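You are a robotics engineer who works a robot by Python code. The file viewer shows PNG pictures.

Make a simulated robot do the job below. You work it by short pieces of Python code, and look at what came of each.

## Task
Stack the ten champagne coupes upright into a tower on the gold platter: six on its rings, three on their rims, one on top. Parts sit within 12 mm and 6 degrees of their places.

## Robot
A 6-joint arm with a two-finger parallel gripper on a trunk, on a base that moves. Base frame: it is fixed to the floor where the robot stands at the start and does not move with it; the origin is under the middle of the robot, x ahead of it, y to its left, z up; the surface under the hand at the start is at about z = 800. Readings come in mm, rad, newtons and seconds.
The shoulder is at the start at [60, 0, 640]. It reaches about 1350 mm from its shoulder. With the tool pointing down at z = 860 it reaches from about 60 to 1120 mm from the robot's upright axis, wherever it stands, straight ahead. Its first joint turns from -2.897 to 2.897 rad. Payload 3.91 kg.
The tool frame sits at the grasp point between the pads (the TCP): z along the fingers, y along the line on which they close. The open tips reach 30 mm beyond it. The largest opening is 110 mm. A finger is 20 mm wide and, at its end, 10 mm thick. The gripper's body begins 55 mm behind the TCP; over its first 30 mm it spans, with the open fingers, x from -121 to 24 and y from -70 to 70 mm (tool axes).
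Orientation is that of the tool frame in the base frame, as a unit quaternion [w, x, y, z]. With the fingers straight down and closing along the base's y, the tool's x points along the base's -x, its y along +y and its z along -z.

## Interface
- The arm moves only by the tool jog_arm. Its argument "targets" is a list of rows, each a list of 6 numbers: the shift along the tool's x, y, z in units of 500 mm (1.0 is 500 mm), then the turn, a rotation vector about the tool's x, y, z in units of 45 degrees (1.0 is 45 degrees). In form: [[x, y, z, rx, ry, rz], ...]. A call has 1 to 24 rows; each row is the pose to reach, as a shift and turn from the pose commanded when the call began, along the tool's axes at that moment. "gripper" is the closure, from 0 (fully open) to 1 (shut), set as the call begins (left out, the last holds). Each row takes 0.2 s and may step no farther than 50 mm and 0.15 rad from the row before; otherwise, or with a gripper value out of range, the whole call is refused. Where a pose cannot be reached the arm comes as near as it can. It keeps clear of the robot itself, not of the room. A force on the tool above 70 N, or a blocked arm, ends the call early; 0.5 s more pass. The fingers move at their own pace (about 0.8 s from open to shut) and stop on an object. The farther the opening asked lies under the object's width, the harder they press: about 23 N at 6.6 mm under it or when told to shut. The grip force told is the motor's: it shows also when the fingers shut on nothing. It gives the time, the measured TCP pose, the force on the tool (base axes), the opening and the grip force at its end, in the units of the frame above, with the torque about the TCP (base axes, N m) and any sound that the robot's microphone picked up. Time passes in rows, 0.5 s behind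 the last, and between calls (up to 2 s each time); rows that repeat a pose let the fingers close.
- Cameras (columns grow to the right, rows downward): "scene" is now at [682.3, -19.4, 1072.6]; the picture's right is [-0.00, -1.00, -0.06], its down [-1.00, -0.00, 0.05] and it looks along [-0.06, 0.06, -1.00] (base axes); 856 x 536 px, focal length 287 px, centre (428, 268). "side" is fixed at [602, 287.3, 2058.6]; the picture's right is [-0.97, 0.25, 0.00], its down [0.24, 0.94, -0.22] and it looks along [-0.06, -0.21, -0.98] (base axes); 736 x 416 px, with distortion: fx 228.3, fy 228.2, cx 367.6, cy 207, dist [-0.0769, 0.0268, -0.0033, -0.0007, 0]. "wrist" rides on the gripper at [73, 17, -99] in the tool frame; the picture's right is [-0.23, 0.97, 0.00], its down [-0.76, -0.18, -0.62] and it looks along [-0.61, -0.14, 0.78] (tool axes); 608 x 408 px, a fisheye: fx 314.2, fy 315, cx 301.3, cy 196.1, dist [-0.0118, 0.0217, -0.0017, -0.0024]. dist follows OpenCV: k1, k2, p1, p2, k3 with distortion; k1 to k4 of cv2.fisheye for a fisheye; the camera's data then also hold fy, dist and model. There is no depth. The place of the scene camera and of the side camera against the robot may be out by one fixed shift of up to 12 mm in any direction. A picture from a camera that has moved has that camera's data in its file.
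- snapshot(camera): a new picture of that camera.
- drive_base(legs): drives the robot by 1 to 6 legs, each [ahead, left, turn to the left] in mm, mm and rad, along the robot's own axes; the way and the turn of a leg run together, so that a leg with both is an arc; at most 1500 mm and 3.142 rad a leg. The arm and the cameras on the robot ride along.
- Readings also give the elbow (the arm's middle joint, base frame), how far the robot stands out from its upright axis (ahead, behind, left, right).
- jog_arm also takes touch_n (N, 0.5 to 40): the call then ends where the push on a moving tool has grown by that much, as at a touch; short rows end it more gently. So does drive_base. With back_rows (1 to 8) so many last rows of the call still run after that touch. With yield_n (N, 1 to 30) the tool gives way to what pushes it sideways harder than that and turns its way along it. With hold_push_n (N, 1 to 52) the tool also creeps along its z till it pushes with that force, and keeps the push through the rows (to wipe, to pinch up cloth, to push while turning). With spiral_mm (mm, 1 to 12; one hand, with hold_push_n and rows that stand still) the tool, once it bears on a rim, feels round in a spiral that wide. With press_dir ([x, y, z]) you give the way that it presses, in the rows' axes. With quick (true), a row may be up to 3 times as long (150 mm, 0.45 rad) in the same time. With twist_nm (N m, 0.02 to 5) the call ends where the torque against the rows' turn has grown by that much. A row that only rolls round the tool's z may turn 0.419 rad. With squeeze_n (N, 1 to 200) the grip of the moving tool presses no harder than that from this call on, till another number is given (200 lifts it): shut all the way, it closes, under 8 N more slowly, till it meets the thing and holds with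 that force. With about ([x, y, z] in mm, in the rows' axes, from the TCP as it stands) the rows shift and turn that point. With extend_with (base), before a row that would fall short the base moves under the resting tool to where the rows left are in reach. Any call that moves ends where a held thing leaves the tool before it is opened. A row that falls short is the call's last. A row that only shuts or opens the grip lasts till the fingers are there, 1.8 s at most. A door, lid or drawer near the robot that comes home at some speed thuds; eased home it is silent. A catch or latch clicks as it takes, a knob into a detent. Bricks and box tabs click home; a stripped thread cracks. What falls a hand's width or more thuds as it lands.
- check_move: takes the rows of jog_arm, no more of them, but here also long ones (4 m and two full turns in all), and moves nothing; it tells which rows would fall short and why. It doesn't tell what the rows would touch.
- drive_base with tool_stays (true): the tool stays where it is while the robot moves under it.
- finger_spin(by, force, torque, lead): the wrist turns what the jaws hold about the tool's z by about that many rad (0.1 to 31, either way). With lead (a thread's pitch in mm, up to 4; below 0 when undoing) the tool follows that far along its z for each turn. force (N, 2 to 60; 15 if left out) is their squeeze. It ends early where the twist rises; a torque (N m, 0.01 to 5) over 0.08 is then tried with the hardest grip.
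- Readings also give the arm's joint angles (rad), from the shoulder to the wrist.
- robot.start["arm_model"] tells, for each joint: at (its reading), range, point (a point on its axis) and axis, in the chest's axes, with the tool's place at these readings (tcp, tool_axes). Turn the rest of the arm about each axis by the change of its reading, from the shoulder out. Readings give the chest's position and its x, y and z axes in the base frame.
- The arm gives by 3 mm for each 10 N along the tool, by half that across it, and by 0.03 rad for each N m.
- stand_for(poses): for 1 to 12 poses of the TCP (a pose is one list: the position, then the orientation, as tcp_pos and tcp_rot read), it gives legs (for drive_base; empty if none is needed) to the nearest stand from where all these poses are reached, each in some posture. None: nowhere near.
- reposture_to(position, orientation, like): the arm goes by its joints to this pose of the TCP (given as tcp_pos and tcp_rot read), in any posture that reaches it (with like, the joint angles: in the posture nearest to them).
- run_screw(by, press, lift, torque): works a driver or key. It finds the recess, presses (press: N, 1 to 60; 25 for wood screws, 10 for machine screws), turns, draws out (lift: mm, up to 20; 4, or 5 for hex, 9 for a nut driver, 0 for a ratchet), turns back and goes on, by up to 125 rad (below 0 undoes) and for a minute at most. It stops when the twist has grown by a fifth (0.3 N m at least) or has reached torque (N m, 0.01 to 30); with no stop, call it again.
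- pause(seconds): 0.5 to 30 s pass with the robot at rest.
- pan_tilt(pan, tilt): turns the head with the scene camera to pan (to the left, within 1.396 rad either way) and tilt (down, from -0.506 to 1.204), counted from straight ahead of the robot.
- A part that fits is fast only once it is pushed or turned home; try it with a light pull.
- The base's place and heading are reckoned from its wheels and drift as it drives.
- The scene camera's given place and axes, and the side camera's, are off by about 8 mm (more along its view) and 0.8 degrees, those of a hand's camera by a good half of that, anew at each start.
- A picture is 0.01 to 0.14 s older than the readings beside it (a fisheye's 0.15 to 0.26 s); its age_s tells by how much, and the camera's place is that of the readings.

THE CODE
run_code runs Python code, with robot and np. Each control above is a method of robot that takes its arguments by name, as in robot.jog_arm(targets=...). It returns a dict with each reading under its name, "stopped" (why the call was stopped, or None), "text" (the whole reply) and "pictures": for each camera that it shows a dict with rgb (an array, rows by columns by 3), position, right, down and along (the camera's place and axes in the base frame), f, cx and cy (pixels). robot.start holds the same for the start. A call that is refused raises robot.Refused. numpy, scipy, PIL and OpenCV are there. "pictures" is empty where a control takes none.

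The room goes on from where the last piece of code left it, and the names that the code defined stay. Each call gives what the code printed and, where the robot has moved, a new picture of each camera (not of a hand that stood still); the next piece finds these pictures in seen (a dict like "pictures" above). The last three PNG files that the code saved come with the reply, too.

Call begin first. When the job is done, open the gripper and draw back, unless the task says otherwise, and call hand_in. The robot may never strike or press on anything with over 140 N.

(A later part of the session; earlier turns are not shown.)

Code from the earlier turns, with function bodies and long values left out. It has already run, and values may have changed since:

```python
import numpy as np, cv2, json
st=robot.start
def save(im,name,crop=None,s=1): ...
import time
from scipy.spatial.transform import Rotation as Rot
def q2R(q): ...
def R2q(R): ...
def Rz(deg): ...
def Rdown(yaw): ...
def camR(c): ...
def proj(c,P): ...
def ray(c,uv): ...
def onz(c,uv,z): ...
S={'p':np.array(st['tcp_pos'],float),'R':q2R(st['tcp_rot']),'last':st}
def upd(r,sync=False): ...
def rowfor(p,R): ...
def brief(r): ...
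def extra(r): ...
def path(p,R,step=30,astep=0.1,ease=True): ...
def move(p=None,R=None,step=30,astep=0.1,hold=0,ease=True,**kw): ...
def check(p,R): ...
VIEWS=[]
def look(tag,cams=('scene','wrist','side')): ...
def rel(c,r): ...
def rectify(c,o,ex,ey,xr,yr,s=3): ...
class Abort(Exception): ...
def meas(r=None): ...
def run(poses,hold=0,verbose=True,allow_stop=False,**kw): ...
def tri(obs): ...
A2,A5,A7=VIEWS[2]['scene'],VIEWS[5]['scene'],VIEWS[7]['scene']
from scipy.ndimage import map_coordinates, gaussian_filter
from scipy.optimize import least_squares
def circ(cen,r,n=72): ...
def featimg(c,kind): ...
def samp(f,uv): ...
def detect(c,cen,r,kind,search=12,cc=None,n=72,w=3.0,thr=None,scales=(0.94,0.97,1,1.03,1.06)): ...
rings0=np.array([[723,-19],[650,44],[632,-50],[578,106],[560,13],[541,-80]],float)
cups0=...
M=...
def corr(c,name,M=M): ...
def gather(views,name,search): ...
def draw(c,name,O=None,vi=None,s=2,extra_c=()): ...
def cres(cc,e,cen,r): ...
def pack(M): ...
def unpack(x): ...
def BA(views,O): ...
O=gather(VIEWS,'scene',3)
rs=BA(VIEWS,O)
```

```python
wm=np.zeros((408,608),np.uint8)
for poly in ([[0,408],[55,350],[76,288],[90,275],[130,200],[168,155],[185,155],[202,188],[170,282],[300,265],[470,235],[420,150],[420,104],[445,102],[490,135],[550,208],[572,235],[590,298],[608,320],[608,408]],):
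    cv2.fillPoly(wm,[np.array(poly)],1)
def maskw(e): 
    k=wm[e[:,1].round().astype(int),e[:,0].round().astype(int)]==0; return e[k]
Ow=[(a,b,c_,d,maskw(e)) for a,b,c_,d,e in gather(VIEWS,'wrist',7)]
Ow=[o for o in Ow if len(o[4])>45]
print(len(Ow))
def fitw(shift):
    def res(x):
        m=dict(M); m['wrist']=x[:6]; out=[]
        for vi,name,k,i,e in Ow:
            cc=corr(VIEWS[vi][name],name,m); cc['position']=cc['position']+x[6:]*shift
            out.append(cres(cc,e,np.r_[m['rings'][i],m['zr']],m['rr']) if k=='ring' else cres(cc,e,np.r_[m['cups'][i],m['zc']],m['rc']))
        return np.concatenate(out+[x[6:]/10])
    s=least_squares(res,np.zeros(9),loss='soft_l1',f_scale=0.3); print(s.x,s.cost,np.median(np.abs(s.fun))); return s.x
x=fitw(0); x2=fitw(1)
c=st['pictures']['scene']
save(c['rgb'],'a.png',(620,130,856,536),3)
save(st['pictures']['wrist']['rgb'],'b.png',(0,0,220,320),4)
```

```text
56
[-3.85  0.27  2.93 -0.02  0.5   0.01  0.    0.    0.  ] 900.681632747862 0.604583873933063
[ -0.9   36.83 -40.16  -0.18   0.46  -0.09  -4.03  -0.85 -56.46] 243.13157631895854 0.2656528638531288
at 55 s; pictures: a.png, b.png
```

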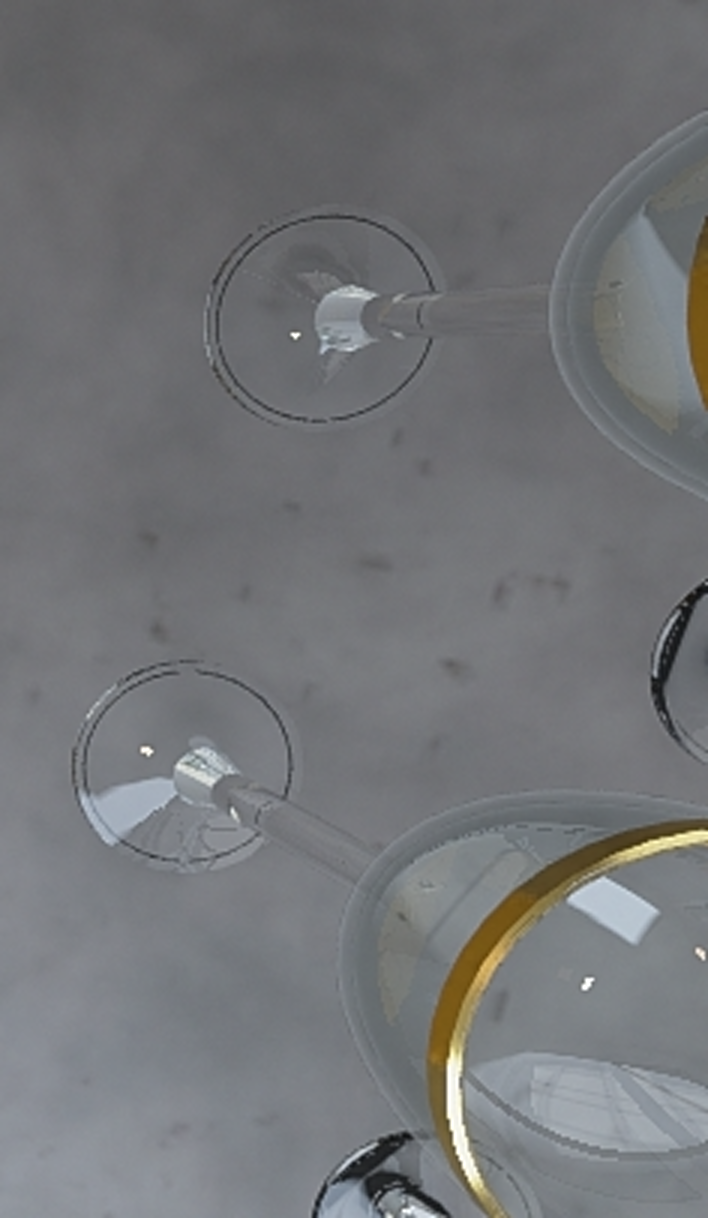

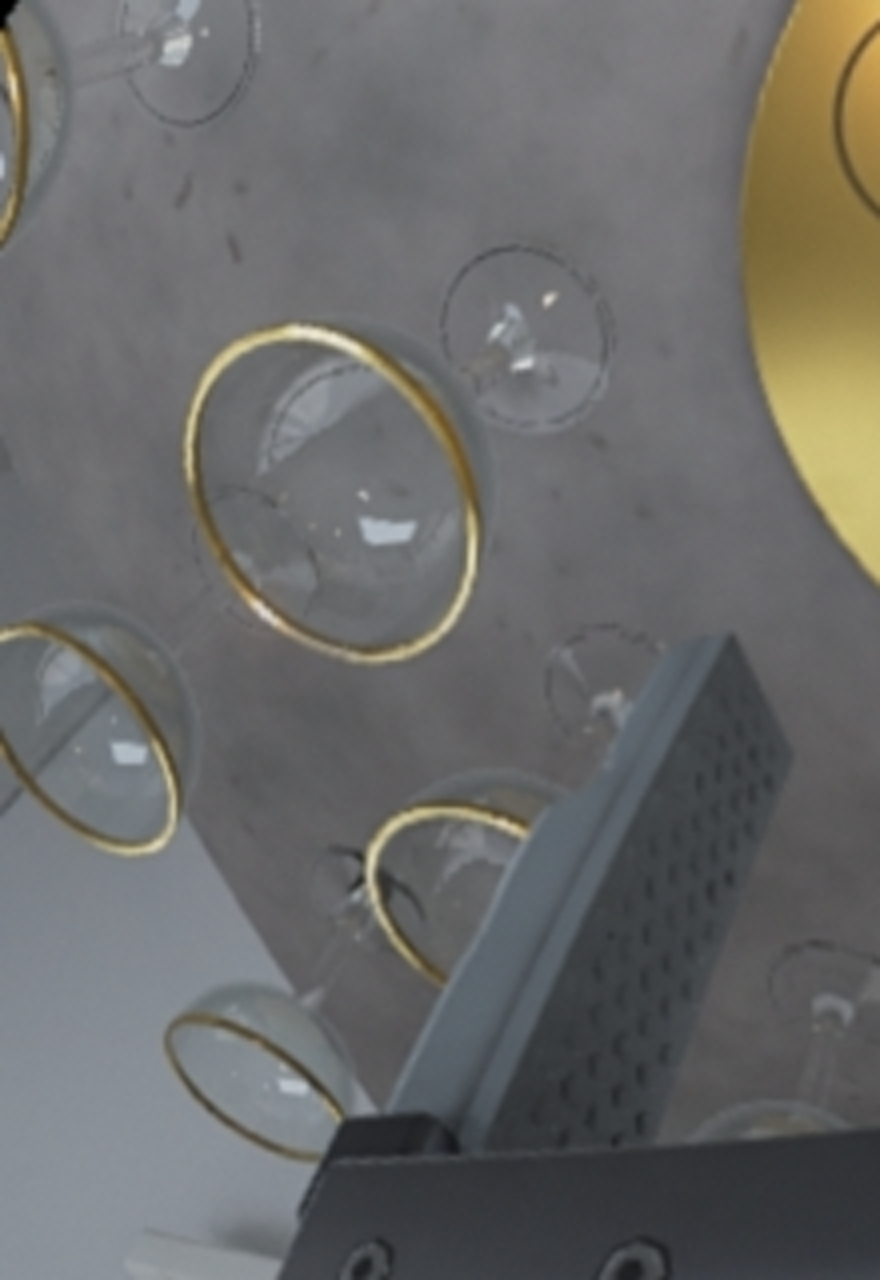

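```python
def Rt(yaw,ax,ang): return Rot.from_euler(ax,ang,degrees=True).as_matrix()@Rdown(yaw)
plan=[([560,-50,1130],Rdown(0)),([500,-80,1120],Rt(0,'y',-40)),([600,0,1130],Rt(0,'x',-35)),([600,-200,1130],Rt(0,'x',35)),([620,-120,1120],Rt(90,'y',15)),([600,-100,1120],Rt(90,'x',-35)),([580,-100,1150],Rdown(150)),([560,-150,1100],Rdown(0))]
for p,R in plan:
    t=check(p,R); print(p,t)
    if 'every row' not in t: continue
    r=move(p,R,hold=4,step=40,astep=0.13)
    look(str(p))
print(len(VIEWS))
save(VIEWS[10]['scene']['rgb'],'a.png',None,2)
save(VIEWS[13]['scene']['rgb'],'b.png',None,2)
```

```text
[560, -50, 1130] every row is in reach
t=58.4 pos=[560.8, -50.2, 1130.7] rot=[-0.001, 0.002, 1.0, 0.0] F=[0.0, 1.0, 0.5] T=[-0.02, 0.0, 0.0] open=109.9 gf=0.0 stop=None ['mean force: [0.09, 0.0, 0.08]']
[500, -80, 1120] every row is in reach
t=61.0 pos=[500.2, -81.6, 1119.0] rot=[0.342, 0.001, 0.94, 0.0] F=[0.5, -0.8, 0.4] T=[0.03, 0.0, 0.02] open=109.9 gf=0.0 stop=None ['mean force: [-0.31, -0.29, -0.22]']
[600, 0, 1130] every row is in reach
t=64.1 pos=[599.6, -0.6, 1131.3] rot=[0.0, 0.002, 0.953, -0.302] F=[-0.1, 0.1, 0.4] T=[0.0, -0.05, 0.01] open=109.9 gf=0.0 stop=None ['mean force: [-0.34, -0.14, -0.07]']
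[600, -200, 1130] every row is in reach
t=68.1 pos=[598.5, -201.3, 1130.5] rot=[0.002, -0.001, 0.954, 0.299] F=[0.0, -0.5, 0.6] T=[-0.03, 0.01, 0.0] open=109.9 gf=0.0 stop=None ['mean force: [-0.26, -0.31, 0.2]']
[620, -120, 1120] every row is in reach
t=72.7 pos=[621.0, -119.9, 1119.8] rot=[-0.093, -0.701, 0.702, 0.09] F=[-0.7, 0.8, -1.0] T=[0.01, 0.0, 0.0] open=109.9 gf=0.0 stop=None ['mean force: [-0.02, 0.05, -0.05]']
[600, -100, 1120] every row is in reach
t=75.4 pos=[600.9, -99.4, 1120.8] rot=[-0.211, -0.674, 0.675, -0.213] F=[-0.4, -0.7, -0.3] T=[-0.02, 0.02, 0.01] open=109.9 gf=0.1 stop=None ['mean force: [0.04, 0.09, 0.11]']
[580, -100, 1150] every row is in reach
t=78.9 pos=[579.8, -100.0, 1149.9] rot=[-0.002, 0.965, -0.261, 0.0] F=[0.3, 0.5, -0.4] T=[-0.01, 0.02, 0.01] open=109.9 gf=0.0 stop=None ['mean force: [-0.24, 0.32, 0.12]']
[560, -150, 1100] every row is in reach
t=85.0 pos=[560.1, -151.3, 1099.1] rot=[0.001, 0.0, 1.0, -0.001] F=[0.2, 0.5, 0.1] T=[-0.01, 0.02, 0.03] open=109.9 gf=0.0 stop=None ['mean force: [0.22, -0.01, 0.01]']
16
at 85 s; pictures: scene, wrist, side, a.png, b.png
```

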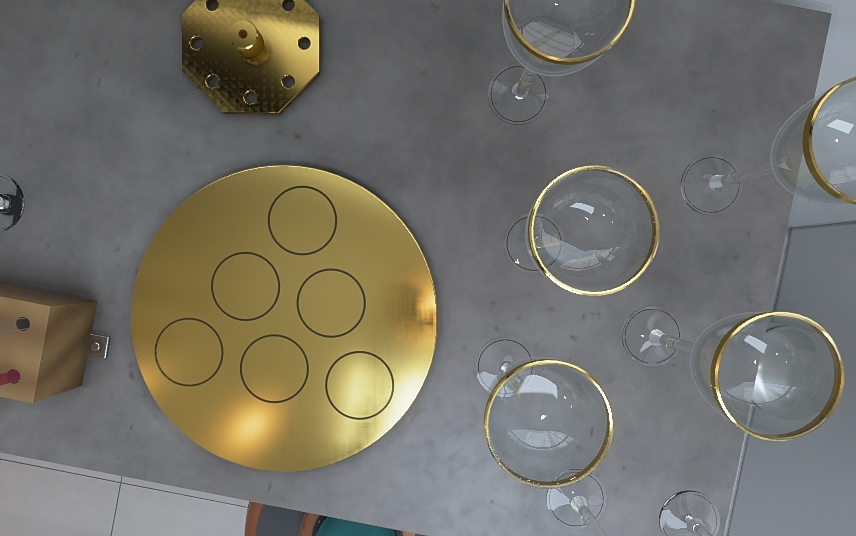

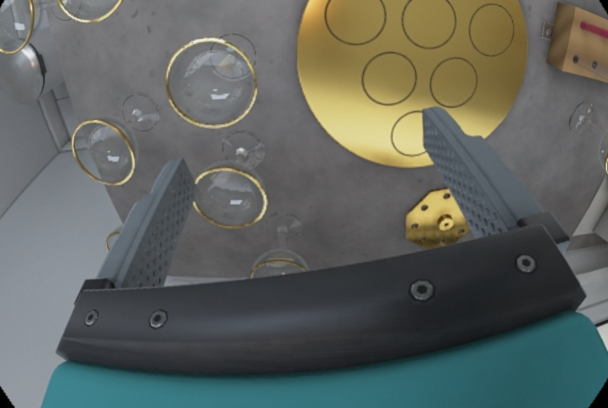

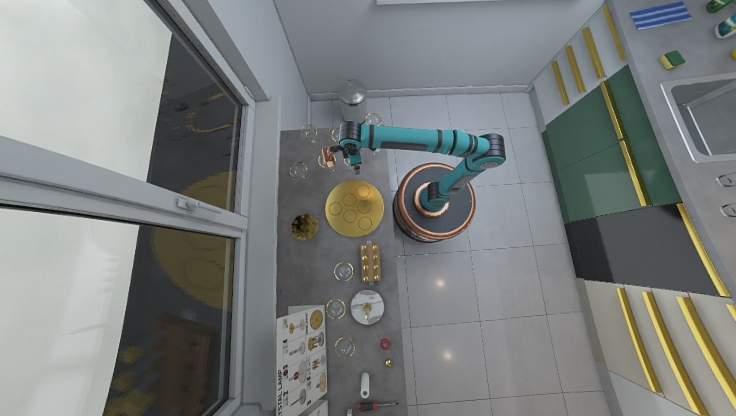

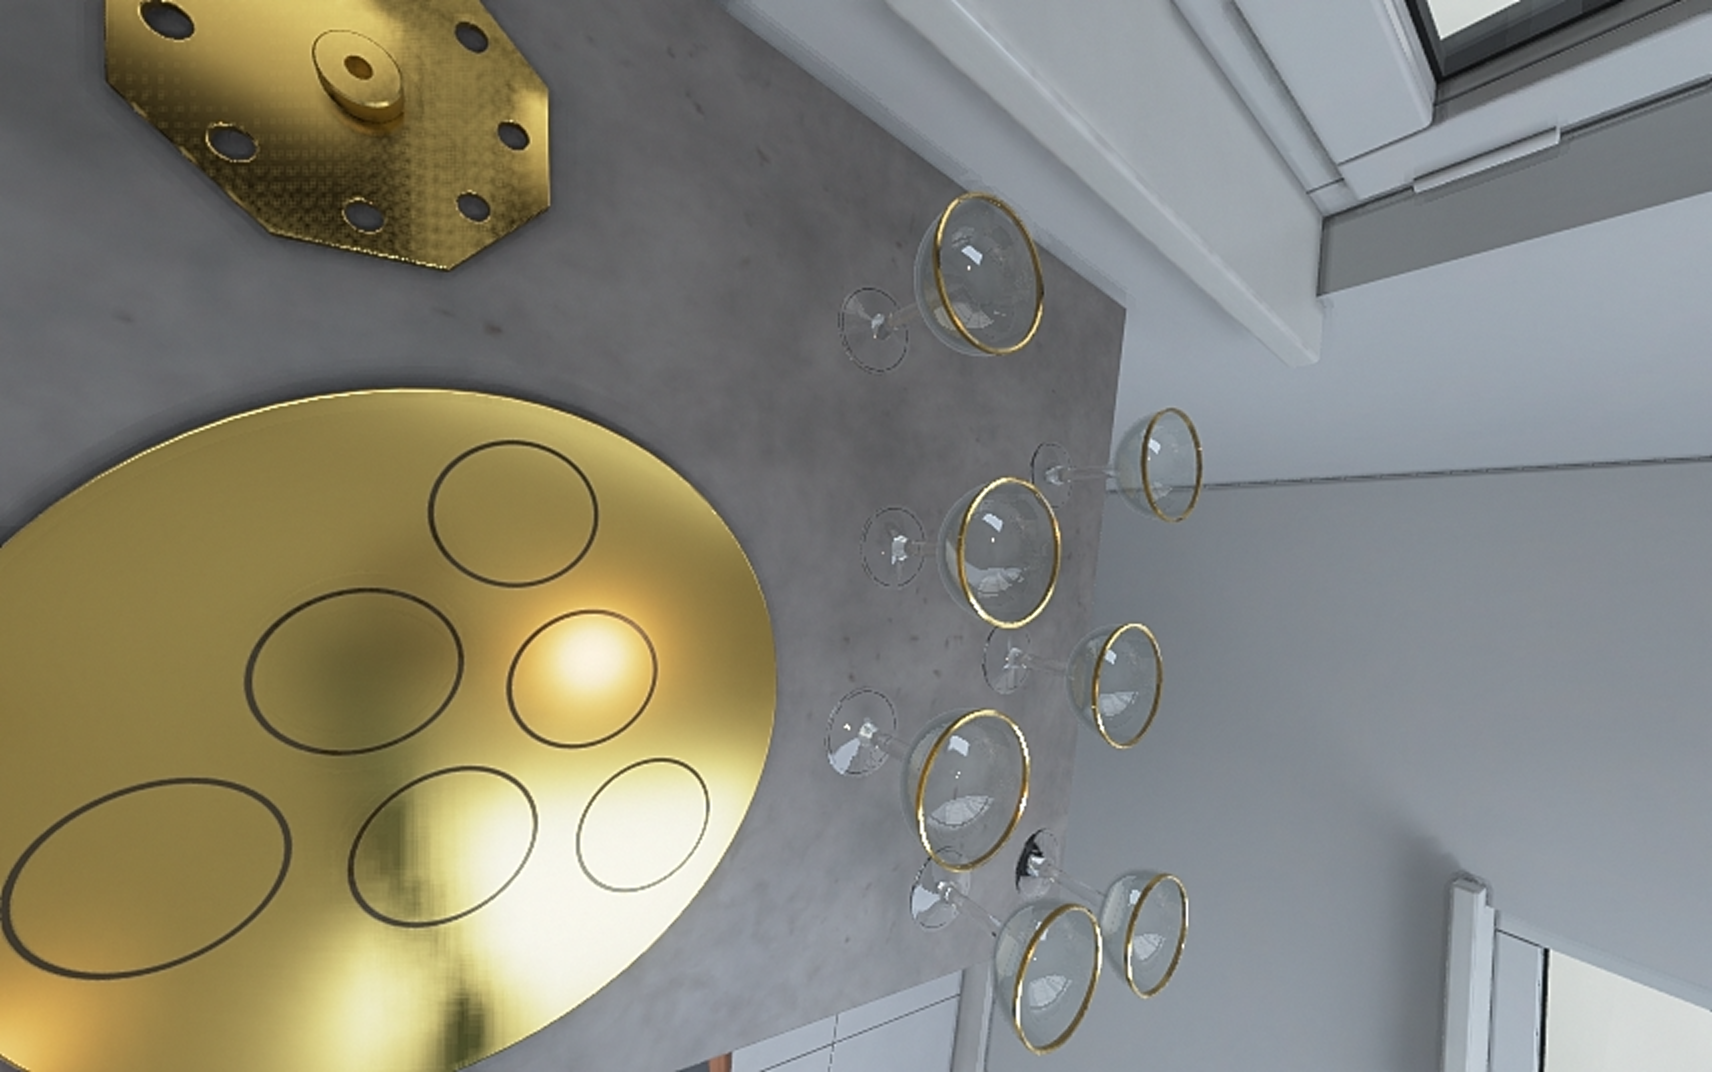

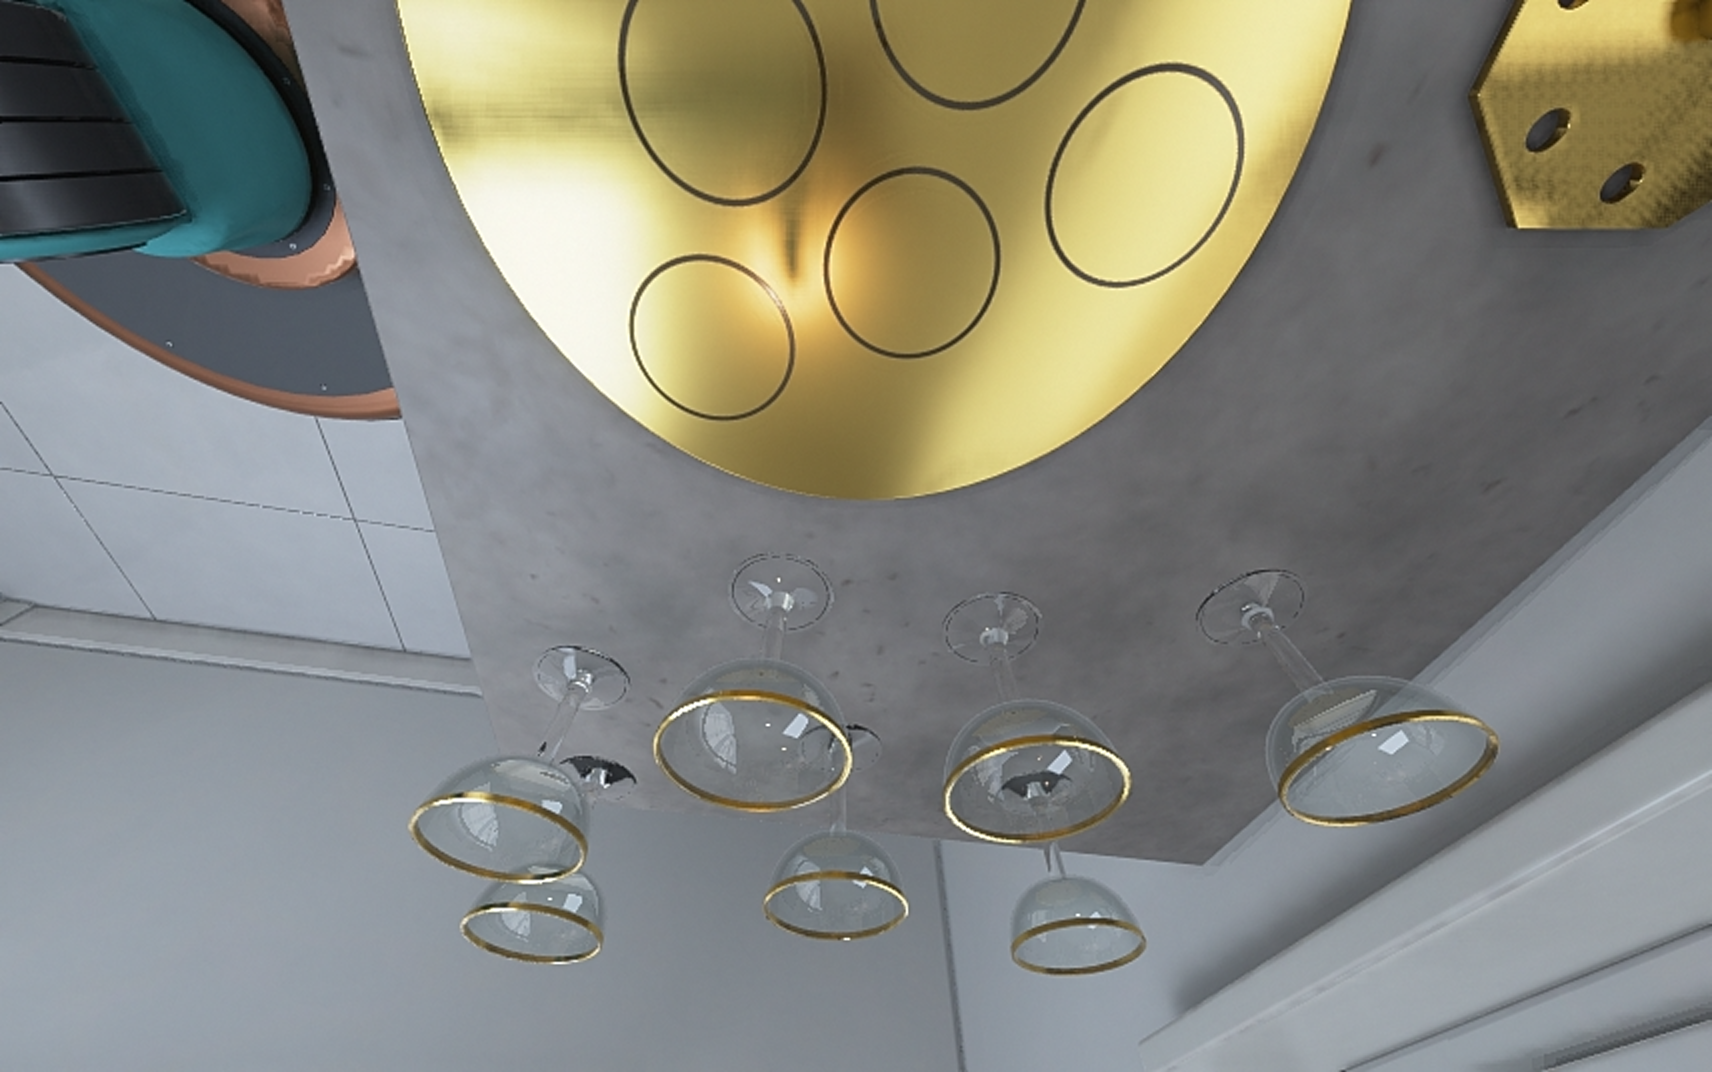

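```python
M['shift']=np.array([4.,0.85,0]); M['rings']=M['rings']+[4,0.85]; M['cups']=M['cups']+[4,0.85]; M['wrist']=np.array([-1,0,0,-0.18,0.46,-0.09])
def corr(c,name,M=M):
    d=M[name]; R=camR(c); cc=dict(c); cc['position']=c['position']+R@d[:3]+(M['shift'] if name=='scene' else 0)
    R=R@Rot.from_rotvec(np.radians(d[3:])).as_matrix(); cc['right'],cc['down'],cc['along']=R[:,0],R[:,1],R[:,2]
    return cc
def pack(M): return np.r_[M['rings'].ravel(),M['zr'],M['rr'],M['cups'].ravel(),M['zc'],M['rc'],M['scene'],M['wrist'],M['shift']]
def unpack(x): return {'rings':x[:12].reshape(6,2),'zr':x[12],'rr':x[13],'cups':x[14:34].reshape(10,2),'zc':x[34],'rc':x[35],'scene':x[36:42],'wrist':x[42:48],'shift':x[48:51]}
def gall(views,s):
    Ow=[(a,b,c_,d,maskw(e)) for a,b,c_,d,e in gather(views,'wrist',s)]
    return gather(views,'scene',s)+[o for o in Ow if len(o[4])>45]
t0=time.time()
O=gall(VIEWS,8); rs=BA(VIEWS,O); print(time.time()-t0)
O=gall(VIEWS,2); rs=BA(VIEWS,O)
print(M)
for vi in range(len(VIEWS)):
    print(vi,[ (n,k,round(float(np.median(np.abs(np.concatenate([r for o,r in zip(O,rs) if o[0]==vi and o[1]==n and o[2]==k] or [[np.nan]])))),2)) for n in('scene','wrist') for k in('ring','rim')])
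for v in VIEWS:
    c=corr(v['wrist'],'wrist'); c2=corr(v['scene'],'scene'); print(v['tcp']-v['cp'],v['R'].T@(c['position']-v['tcp']),v['R'].T@(c2['position']-v['tcp']),camR(c2).T@(c['position']-c2['position']))
```

```text
46.69689106941223
{'rings': array([[718.47, -19.36],
       [648.04,  41.21],
       [630.83, -50.13],
       [577.32, 101.78],
       [560.16,  10.42],
       [542.92, -80.89]]), 'zr': np.float64(811.5175784870326), 'rr': np.float64(35.81898951284869), 'cups': array([[ 391.92, -442.89],
       [ 414.94, -318.06],
       [ 595.72, -399.48],
       [ 760.97, -461.03],
       [ 696.66, -269.13],
       [ 560.87, -238.69],
       [ 858.42, -250.09],
       [ 737.69,  322.98],
       [ 814.66,  484.32],
       [ 811.67,  662.09]]), 'zc': np.float64(915.5686591398141), 'rc': np.float64(43.950035892417496), 'scene': array([ 4.14,  2.66, -0.42, -0.73, -0.23, -0.33]), 'fs': 1.0, 'wrist': array([-1.07, -0.69,  6.22, -0.23,  0.49, -0.07]), 'shift': array([ 4.44,  1.07, -1.77])}
0 [('scene', 'ring', 0.11), ('scene', 'rim', 0.17), ('wrist', 'ring', 0.08), ('wrist', 'rim', 0.16)]
1 [('scene', 'ring', 0.08), ('scene', 'rim', 0.15), ('wrist', 'ring', 0.55), ('wrist', 'rim', 0.31)]
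2 [('scene', 'ring', 0.16), ('scene', 'rim', 0.17), ('wrist', 'ring', 0.78), ('wrist', 'rim', 0.57)]
3 [('scene', 'ring', 0.15), ('scene', 'rim', 0.11), ('wrist', 'ring', 0.43), ('wrist', 'rim', 0.39)]
4 [('scene', 'ring', 0.09), ('scene', 'rim', 0.19), ('wrist', 'ring', nan), ('wrist', 'rim', 0.18)]
5 [('scene', 'ring', 0.09), ('scene', 'rim', 0.2), ('wrist', 'ring', 0.57), ('wrist', 'rim', 0.71)]
6 [('scene', 'ring', 0.11), ('scene', 'rim', 0.22), ('wrist', 'ring', nan), ('wrist', 'rim', 0.16)]
7 [('scene', 'ring', 0.09), ('scene', 'rim', 0.32), ('wrist', 'ring', 0.12), ('wrist', 'rim', 0.21)]
8 [('scene', 'ring', 0.03), ('scene', 'rim', 0.41), ('wrist', 'ring', 0.48), ('wrist', 'rim', 0.39)]
9 [('scene', 'ring', 0.1), ('scene', 'rim', 0.14), ('wrist', 'ring', nan), ('wrist', 'rim', 0.37)]
10 [('scene', 'ring', 0.08), ('scene', 'rim', 0.17), ('wrist', 'ring', 0.37), ('wrist', 'rim', 0.25)]
11 [('scene', 'ring', 0.1), ('scene', 'rim', 0.21), ('wrist', 'ring', 0.11), ('wrist', 'rim', 0.31)]
12 [('scene', 'ring', 0.03), ('scene', 'rim', nan), ('wrist', 'ring', 0.29), ('wrist', 'rim', nan)]
13 [('scene', 'ring', 0.1), ('scene', 'rim', 0.24), ('wrist', 'ring', 0.36), ('wrist', 'rim', 0.37)]
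14 [('scene', 'ring', 0.05), ('scene', 'rim', 0.23), ('wrist', 'ring', 0.11), ('wrist', 'rim', 0.19)]
15 [('scene', 'ring', 0.03), ('scene', 'rim', 0.63), ('wrist', 'ring', 0.25), ('wrist', 'rim', 0.19)]
[-1.4  1.9  0.8] [ 68.56  15.63 -93.79] [-112.41   -3.22  -16.44] [-19.8  181.95 -74.76]
[0.7 1.6 1.3] [ 70.26  14.15 -92.7 ] [-110.97   -3.29  -15.85] [-18.51 182.17 -74.33]
[-17.3 -54.5  -0.3] [ 68.58  13.56 -92.73] [-111.91   -5.98  -15.63] [-20.72 181.51 -74.33]
[-73.  -41.6  -4.2] [ 72.25  15.78 -93.19] [-108.13   -7.37  -15.8 ] [-23.91 181.41 -74.71]
[-113.2  -38.7   -4.5] [ 71.32  16.   -93.02] [-104.75   -0.43  -15.35] [-17.47 177.1  -75.06]
[-151.7  -22.2   -7.5] [ 69.12  14.28 -93.17] [-110.24   -2.18  -16.4 ] [-17.78 180.39 -74.  ]
[-153.3  -43.9   -7.1] [ 70.06  16.06 -94.23] [-103.5    -2.58  -16.53] [-19.36 174.69 -74.91]
[-141.5  -26.    -6.8] [ 68.83  15.24 -93.23] [-111.25   -2.49  -16.05] [-18.92 181.   -74.71]
[ 0.8 -0.2  0.7] [ 70.65  15.1  -92.86] [-110.35   -3.31  -14.99] [-19.93 181.9  -75.38]
[ 0.2 -1.6 -1. ] [ 68.49  16.12 -94.99] [-109.91   -2.17  -14.9 ] [-19.99 179.39 -77.41]
[-0.4 -0.6  1.3] [ 68.18  14.99 -92.63] [-111.94   -1.7   -16.08] [-17.73 181.15 -73.85]
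[-1.5 -1.3  0.5] [ 68.31  16.25 -94.34] [-112.71   -4.93  -15.74] [-22.15 182.   -76.06]
[ 1.   0.1 -0.2] [ 70.72  15.23 -93.83] [-107.95   -8.22  -17.98] [-24.72 179.51 -73.43]
[0.9 0.6 0.8] [ 71.25  15.32 -92.44] [-108.65   -7.57  -16.64] [-24.2  180.68 -73.51]
[-0.2  0.  -0.1] [ 71.61  15.35 -93.64] [-103.35   -7.15  -16.14] [-23.98 176.   -74.68]
[ 0.1 -1.3 -0.9] [ 68.29  15.7  -94.28] [-111.91   -2.9   -17.33] [-20.04 181.11 -74.42]
at 85 s; pictures: none, as the robot has not moved
```

```python
def fitab(views,getp,getR,name):
    A=np.vstack([np.c_[getR(v),np.eye(3)] for v in views]); b=np.concatenate([v[name]['position']-getp(v) for v in views])
    x=np.linalg.lstsq(A,b,rcond=None)[0]; r=(b-A@x).reshape(-1,3); return x,r.std(0),r
for nm in('scene','wrist'):
    print(nm,'vs tcp',fitab(VIEWS,lambda v:v['tcp'],lambda v:v['R'],nm)[:2])
    print(nm,'vs cmd',fitab(VIEWS[8:],lambda v:v['cp'],lambda v:v['cR'],nm)[:2])
print('wrist vs scene',fitab(VIEWS,lambda v:v['scene']['position'],lambda v:camR(v['scene']),'wrist')[:2])
C0=np.array([[0,1,0],[-1,0,0],[0,0,1.]])
for v in VIEWS[8:]:
    print(np.degrees(Rot.from_matrix(v['cR'].T@camR(v['scene'])@C0.T).as_rotvec()),np.degrees(Rot.from_matrix(v['cR'].T@v['R']).as_rotvec()),np.degrees(Rot.from_matrix(camR(v['scene']).T@camR(v['wrist'])).as_rotvec()))
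```

```text
scene vs tcp (array([-109.92,   -0.01,  -17.51,   -0.25,   -0.26,   -0.06]), array([0.7 , 0.65, 0.69]))
scene vs cmd (array([-109.85,   -0.52,  -17.88,   -0.1 ,   -0.5 ,   -0.1 ]), array([0.28, 0.31, 0.5 ]))
wrist vs tcp (array([ 73.13,  17.43, -97.87,   0.75,  -0.6 ,   0.96]), array([0.92, 0.79, 0.73]))
wrist vs cmd (array([ 72.97,  17.47, -98.62,   0.84,  -0.91,   0.65]), array([0.61, 0.34, 0.52]))
wrist vs scene (array([-17.24, 183.18, -80.18,   1.01,  -0.28,   0.94]), array([0.37, 0.5 , 0.52]))
[0.09 0.16 0.14] [0.   0.11 0.23] [  -6.37   55.39 -158.07]
[-0.03  0.11  0.03] [0.04 0.01 0.11] [  -6.27   55.53 -158.15]
[0.18 0.18 0.31] [0.17 0.07 0.22] [  -6.3    55.37 -157.95]
[ 0.1  -0.15 -0.01] [ 0.2  -0.18 -0.18] [  -6.33   55.4  -157.94]
[0.21 0.26 0.1 ] [0.14 0.23 0.11] [  -6.36   55.36 -157.99]
[ 0.15 -0.13  0.13] [ 0.13 -0.1   0.13] [  -6.24   55.42 -158.12]
[0.21 0.1  0.22] [ 0.22 -0.06  0.27] [  -6.3    55.38 -158.  ]
[ 0.13 -0.06 -0.03] [ 0.11 -0.11  0.  ] [  -6.41   55.4  -157.98]
at 85 s; pictures: none, as the robot has not moved
```

```python
Rsw=Rot.from_matrix(np.array([camR(v['scene']).T@camR(v['wrist']) for v in VIEWS])).mean().as_matrix()
psw=np.array([-17.24,183.18,-80.18])
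def tie(v):
    w=v['wrist']; s=v['scene']
    if '_raw' not in w: w['_raw']={k:w[k] for k in('position','right','down','along')}
    R=camR(s)@Rsw; w['position']=s['position']+camR(s)@psw; w['right'],w['down'],w['along']=R[:,0],R[:,1],R[:,2]
for v in VIEWS: tie(v)
rs=BA(VIEWS,O)
print(M)
for vi in range(len(VIEWS)):
    print(vi,[ (n,k,round(float(np.median(np.abs(np.concatenate([r for o,r in zip(O,rs) if o[0]==vi and o[1]==n and o[2]==k] or [[np.nan]])))),2)) for n in('scene','wrist') for k in('ring','rim')])
Rhs=Rot.from_matrix(np.array([v['R'].T@camR(v['scene']) for v in VIEWS])).mean().as_matrix(); print(np.degrees(Rot.from_matrix(Rhs@C0.T).as_rotvec()))
ahs=np.mean([v['R'].T@(v['scene']['position']-v['tcp']) for v in VIEWS],0); print(ahs)
def hand(c):
    R=camR(c)@Rhs.T; return c['position']-R@ahs,R
for v in VIEWS[8:]:
    p,R=hand(v['scene']); print(p-v['cp'],np.degrees(Rot.from_matrix(v['cR'].T@R).as_rotvec()))
```

```text
{'rings': array([[717.34, -19.  ],
       [646.84,  41.6 ],
       [629.65, -49.8 ],
       [576.16, 102.17],
       [559.01,  10.78],
       [541.79, -80.58]]), 'zr': np.float64(810.0829916021969), 'rr': np.float64(35.81941724807641), 'cups': array([[ 390.85, -442.73],
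       [ 413.87, -317.86],
       [ 594.69, -399.21],
       [ 759.88, -460.71],
       [ 695.58, -268.85],
       [ 559.87, -238.47],
       [ 857.27, -249.77],
       [ 736.54,  323.38],
       [ 813.41,  484.7 ],
       [ 810.58,  662.54]]), 'zc': np.float64(914.0998245218013), 'rc': np.float64(43.94670461696754), 'scene': array([ 4.14,  2.6 , -0.45, -0.74, -0.23, -0.34]), 'fs': 1.0, 'wrist': array([-0.99,  0.09,  6.82, -0.1 ,  0.49, -0.1 ]), 'shift': array([ 3.31,  1.38, -3.22])}
0 [('scene', 'ring', 0.11), ('scene', 'rim', 0.17), ('wrist', 'ring', 0.07), ('wrist', 'rim', 0.12)]
1 [('scene', 'ring', 0.08), ('scene', 'rim', 0.14), ('wrist', 'ring', 0.45), ('wrist', 'rim', 0.24)]
2 [('scene', 'ring', 0.15), ('scene', 'rim', 0.16), ('wrist', 'ring', 0.51), ('wrist', 'rim', 0.41)]
3 [('scene', 'ring', 0.13), ('scene', 'rim', 0.1), ('wrist', 'ring', 0.11), ('wrist', 'rim', 0.14)]
4 [('scene', 'ring', 0.1), ('scene', 'rim', 0.18), ('wrist', 'ring', nan), ('wrist', 'rim', 0.14)]
5 [('scene', 'ring', 0.1), ('scene', 'rim', 0.18), ('wrist', 'ring', 0.45), ('wrist', 'rim', 0.42)]
6 [('scene', 'ring', 0.11), ('scene', 'rim', 0.21), ('wrist', 'ring', nan), ('wrist', 'rim', 0.13)]
7 [('scene', 'ring', 0.08), ('scene', 'rim', 0.3), ('wrist', 'ring', 0.06), ('wrist', 'rim', 0.15)]
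8 [('scene', 'ring', 0.03), ('scene', 'rim', 0.42), ('wrist', 'ring', 0.45), ('wrist', 'rim', 0.24)]
9 [('scene', 'ring', 0.06), ('scene', 'rim', 0.15), ('wrist', 'ring', nan), ('wrist', 'rim', 0.21)]
10 [('scene', 'ring', 0.08), ('scene', 'rim', 0.18), ('wrist', 'ring', 0.09), ('wrist', 'rim', 0.14)]
11 [('scene', 'ring', 0.08), ('scene', 'rim', 0.18), ('wrist', 'ring', 0.09), ('wrist', 'rim', 0.27)]
12 [('scene', 'ring', 0.04), ('scene', 'rim', nan), ('wrist', 'ring', 0.05), ('wrist', 'rim', nan)]
13 [('scene', 'ring', 0.1), ('scene', 'rim', 0.23), ('wrist', 'ring', 0.06), ('wrist', 'rim', 0.15)]
14 [('scene', 'ring', 0.04), ('scene', 'rim', 0.28), ('wrist', 'ring', 0.08), ('wrist', 'rim', 0.12)]
15 [('scene', 'ring', 0.04), ('scene', 'rim', 0.63), ('wrist', 'ring', 0.07), ('wrist', 'rim', 0.15)]
[0.04 0.08 0.04]
[-109.78   -0.12  -17.45]
[-0.4  -0.59 -0.5 ] [0.06 0.08 0.11]
[-0.22 -0.77  0.3 ] [-0.07  0.03 -0.01]
[-0.01 -0.51  0.11] [0.14 0.1  0.27]
[-0.31 -1.43  0.25] [ 0.06 -0.23 -0.05]
[ 0.48 -0.13  0.52] [0.17 0.18 0.07]
[-0.17 -0.01  0.5 ] [ 0.12 -0.21  0.09]
[ 0.16 -0.36  0.09] [0.17 0.02 0.19]
[ 0.47 -1.14  0.27] [ 0.09 -0.14 -0.07]
at 85 s; pictures: none, as the robot has not moved
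```

```python
V1,V2,V3=[corr(VIEWS[i]['scene'],'scene') for i in(1,2,3)]
h=lambda x,y:(x/2-0.25,y/2-0.25)
for nm,a,b,c_ in [('rodA1',(633,653),(802,681),(935,78)),('rodA2',(719,674),(877,730),(932,183)),('rodA3',(795,684),(946,763),(936,271)),('rodA4',(876,701),(1019,805),(936,365)),('rodB1',(645,714),(770,731),(835,148)),('rodB4',(858,755),(958,838),(838,390))]:
    print(nm,*tri([(V1,h(*a)),(V2,h(*b)),(V3,h(*c_))]))
print('post shoulder',*tri([(V1,h(262,611)),(V2,h(510,546))]))
print('post top',*tri([(V1,h(180,618)),(V2,h(460,547))]))
print('post base',*tri([(V1,h(516,575)),(V2,h(659,541))]))
print('card corner',*tri([(V1,h(603,320)),(V2,h(818,323))]))
print('card corner2',*tri([(V1,h(645,100)),(V2,h(929,130))]))
print('card FROM',*tri([(V1,h(384,120)),(V2,h(712,80))]))
print('card E',*tri([(V1,h(527,150)),(V2,h(842,158))]))
print('tube base',onz(V2,[h(348,316)],805), 'tube top ray',onz(V2,[h(128,222)],1000))
print('counter back',onz(V1,[h(700,45),h(1700,222)],804),onz(V3,[h(1505,100),h(1505,900)],804))
V10=corr(VIEWS[10]['scene'],'scene');V13=corr(VIEWS[13]['scene'],'scene')
print('counter corner',*tri([(V10,h(1125,308)),(V13,h(1203,864))]))
save(VIEWS[9]['scene']['rgb'],'a.png',None,2)
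save(VIEWS[11]['scene']['rgb'],'b.png',None,2)
```

```text
rodA1 [638.6  379.42 967.75] [array([-1.3, -0.2]), array([0.2, 0.6]), array([0.3, 1.3])]
rodA2 [626.67 329.43 966.89] [array([-0.6, -0.2]), array([0.6, 0. ]), array([-0.4,  0.2])]
rodA3 [620.84 285.74 965.2 ] [array([-0.6, -0.3]), array([0.3, 0.3]), array([-0.1,  0.4])]
rodA4 [611.67 238.55 965.63] [array([-0.3, -0.4]), array([0. , 0.5]), array([0. , 0.2])]
rodB1 [586.75 389.7  916.57] [array([ 0.3, -0.1]), array([-0.1,  0. ]), array([-0.1, -0.2])]
rodB4 [560.41 248.42 915.66] [array([-0.1, -0.4]), array([0.3, 0.1]), array([-0.4, -0.2])]
post shoulder [ 670.29  529.04 1027.51] [array([ 0.1, -0.2]), array([-0.1,  0.2])]
post top [ 671.21  529.45 1060.13] [array([-0.4,  0.8]), array([ 0.6, -0.7])]
post base [670.6  529.14 827.61] [array([-0. ,  0.2]), array([ 0.1, -0.2])]
card corner [888.55 469.41 801.67] [array([ 0. , -0.2]), array([-0.1,  0.2])]
card corner2 [1074.93  433.3   802.48] [array([-0. , -0.2]), array([-0.1,  0.2])]
card FROM [985.13 570.66 906.73] [array([-0.3, -1. ]), array([-0.2,  1. ])]
card E [958.29 468.06 916.88] [array([-0.1, -0.6]), array([-0.2,  0.6])]
tube base [[762.39 851.92 805.  ]] tube top ray [[ 758.    786.41 1000.  ]]
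counter back [[1119.87  386.07  804.  ]
 [ 974.63 -461.22  804.  ]] [[1126.86  399.53  804.  ]
 [1010.79 -228.84  804.  ]]
counter corner [ 947.09 -586.89  799.71] [array([0.1, 0. ]), array([ 0. , -0.1])]
at 85 s; pictures: a.png, b.png
```

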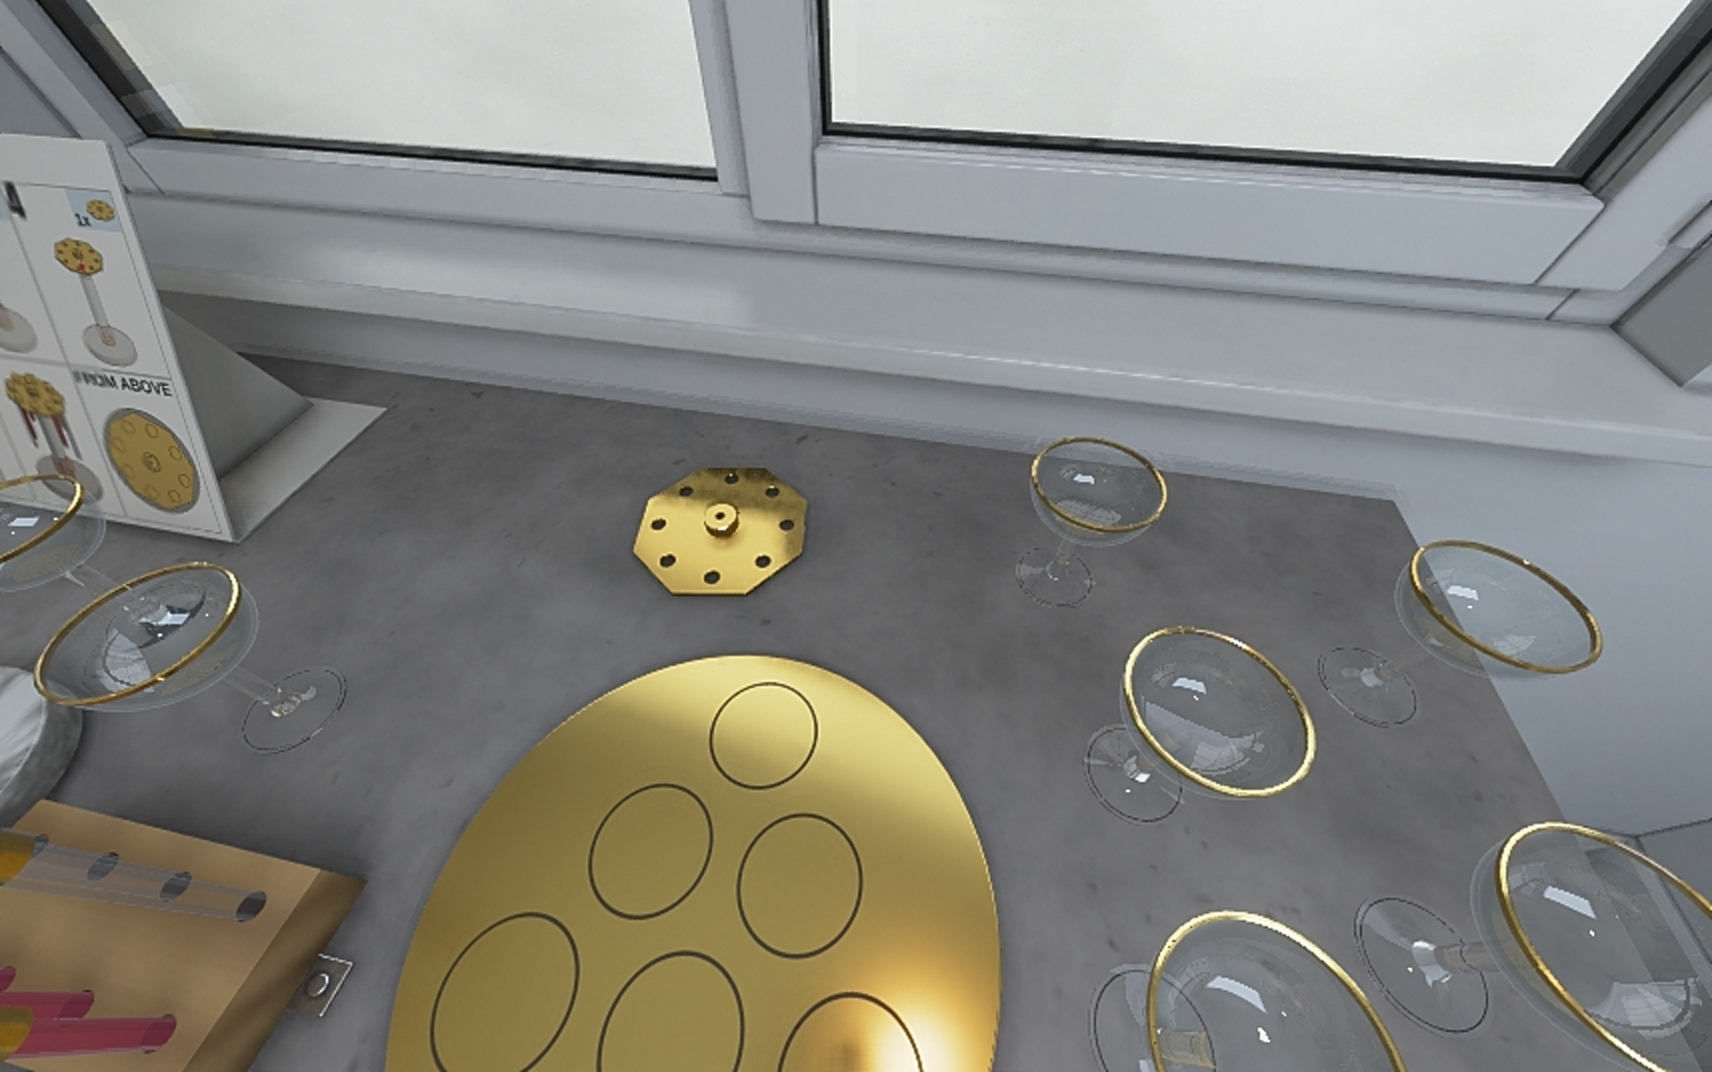

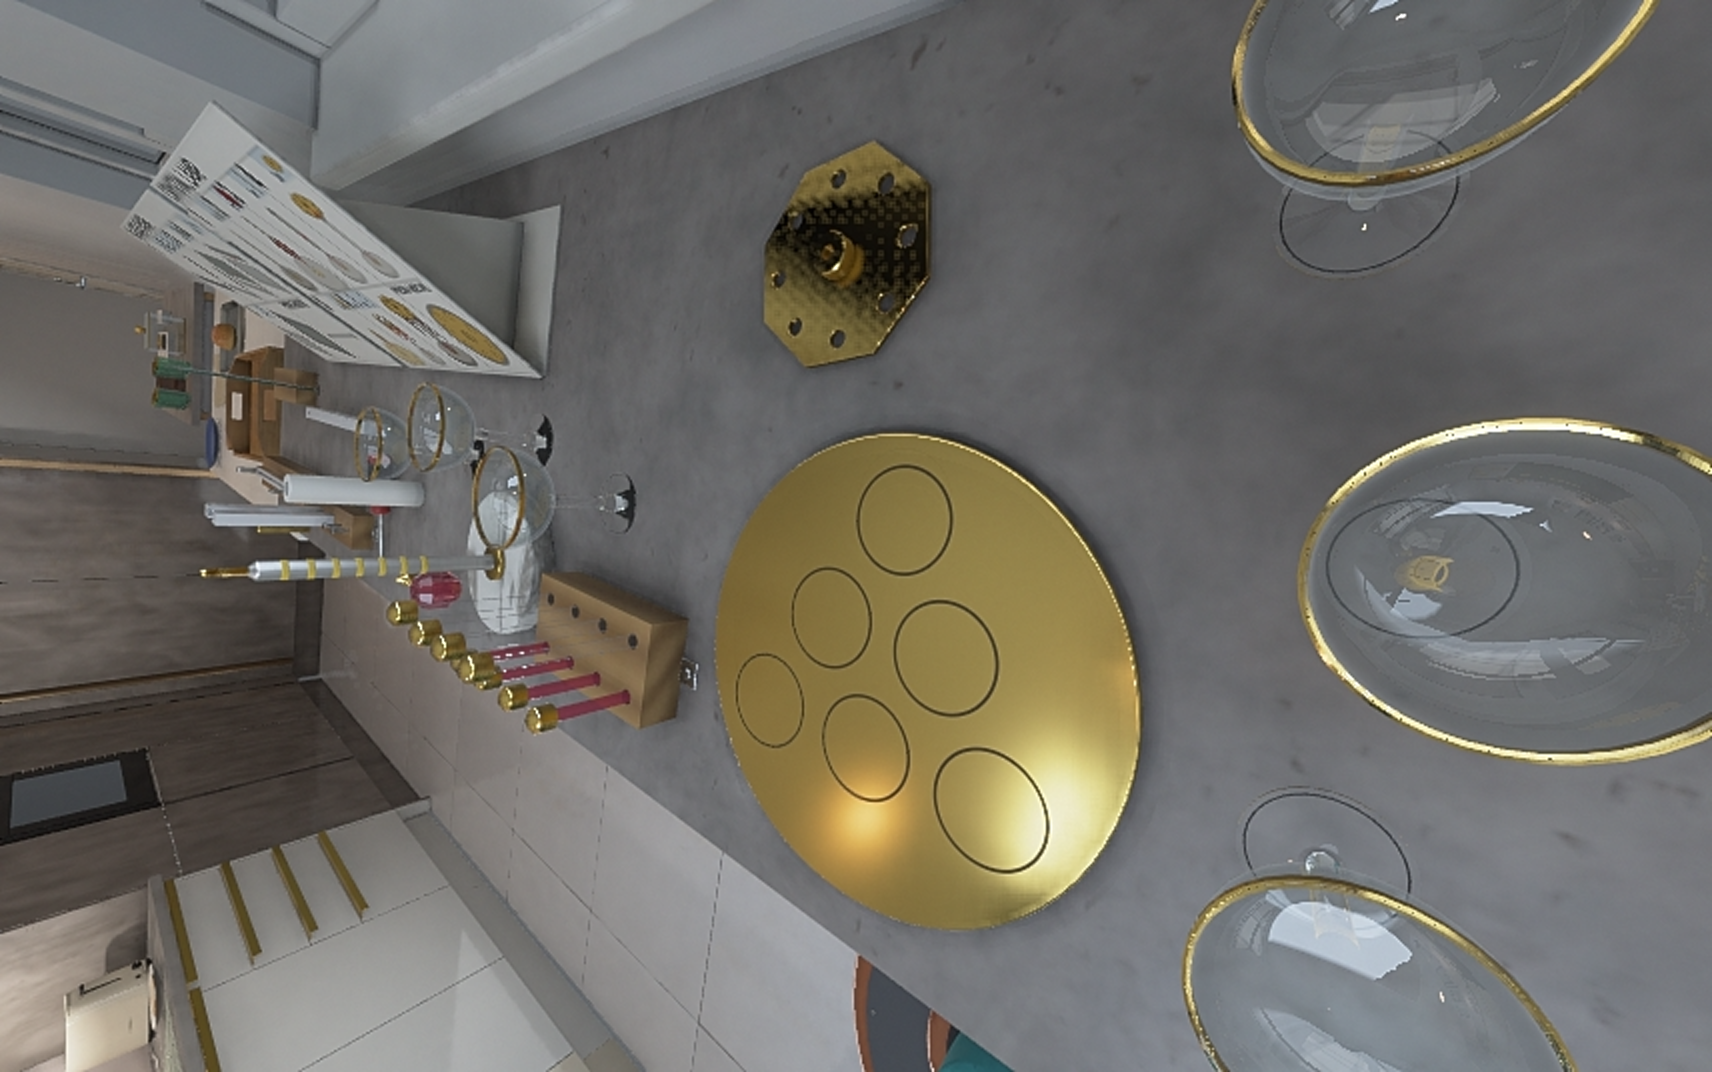

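```python
def look(tag,cams=('scene','wrist'),keep=True):
    out={'tag':tag,'tcp':np.array(S['last']['tcp_pos']),'R':q2R(S['last']['tcp_rot']),'cp':S['p'].copy(),'cR':S['R'].copy()}
    for c in cams: out[c]=robot.snapshot(camera=c)['pictures'][c]
    if 'wrist' in out: tie(out)
    out['hp'],out['hR']=hand(out['scene'])
    if keep: VIEWS.append(out)
    return out
def fitcirc(v,name,cen,r,kind='rim',search=6,free='xy',w=3.0,n=120,show=None):
    c=v[name]; cc=corr(c,name); cen=np.array(cen,float)
    e=detect(c,cen,r,kind,search,cc,n=n,w=w,scales=(0.98,1,1.02))
    if e is None: return None
    if name=='wrist': e=maskw(e)
    def f(x):
        q=cen.copy(); q[:2]+=x[:2]
        if free=='xyz': q[2]+=x[2]
        return cres(cc,e,q,r+(x[2] if free=='xyr' else 0))
    s=least_squares(f,np.zeros(len(free)),loss='soft_l1',f_scale=0.5)
    q=cen.copy(); q[:2]+=s.x[:2]
    if free=='xyz': q[2]+=s.x[2]
    return {'c':q,'r':r+(s.x[2] if free=='xyr' else 0),'res':np.median(np.abs(s.fun)),'n':len(e),'e':e}
def fs(f): return None if f is None else '%s r=%.2f res=%.2f n=%d'%(f['c'],f['r'],f['res'],f['n'])
def yawof(R): return np.degrees(np.arctan2(-R[1,0],-R[0,0]))
def settle(p,R,tol=0.35,n=3,**kw):
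    # close the loop on the hand pose told by the scene camera
    for k in range(n):
        c=robot.snapshot(camera='scene')['pictures']['scene']; hp,hR=hand(c)
        dp=np.array(p)-hp; dr=Rot.from_matrix(R@hR.T).as_rotvec()
        if np.linalg.norm(dp)<tol and np.linalg.norm(dr)<0.002: break
        if np.linalg.norm(dp)>6 or np.linalg.norm(dr)>0.03: print('large error',dp,dr); raise Abort()
        move(S['p']+dp,Rot.from_rotvec(dr).as_matrix()@S['R'],hold=3,verbose=False,**kw)
    else:
        c=robot.snapshot(camera='scene')['pictures']['scene']; hp,hR=hand(c)
    print('settled',hp-p,np.degrees(Rot.from_matrix(hR@R.T).as_rotvec()),k)
    S['p'],S['R']=np.array(p,float),R.copy()
cup=M['cups'][5]; Rg=Rdown(-70.6)
move([*cup,1030],Rg,hold=3); settle([*cup,1030],Rg)
v=look('hov5'); 
for fr in('xy','xyz'): print(fs(fitcirc(v,'wrist',[*cup,M['zc']],M['rc'],free=fr)))
move([*cup,965],Rg,hold=3,step=15)
v=look('hov5b'); print(v['hp'])
for fr in('xy','xyz'): print(fs(fitcirc(v,'wrist',[*cup,M['zc']],M['rc'],free=fr)))
save(draw(v['wrist'],'wrist',extra_c=[([*cup,M['zc']],M['rc']),([*cup,803],30)]),'a.png')
```

```text
t=89.0 pos=[560.4, -240.1, 1030.2] rot=[0.003, 0.579, 0.816, 0.001] F=[-0.4, -0.1, 0.3] T=[-0.04, 0.0, 0.0] open=109.9 gf=0.1 stop=None ['mean force: [0.2, -0.08, 0.53]']
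settled [ 0.51 -0.12  0.3 ] [ 0.12 -0.25 -0.3 ] 2
[ 560.3  -238.27  914.1 ] r=43.95 res=0.36 n=119
[ 560.28 -238.    915.27] r=43.95 res=0.19 n=119
t=93.9 pos=[559.9, -239.3, 965.3] rot=[0.002, 0.58, 0.815, 0.001] F=[-0.5, -0.5, 0.1] T=[0.0, 0.0, 0.03] open=109.9 gf=0.1 stop=None ['mean force: [0.13, 0.14, -0.33]']
[ 560.15 -239.    965.21]
[ 559.49 -238.32  914.1 ] r=43.95 res=0.69 n=120
[ 559.42 -238.12  915.19] r=43.95 res=0.27 n=120
at 94 s; pictures: scene, wrist, side, a.png
```

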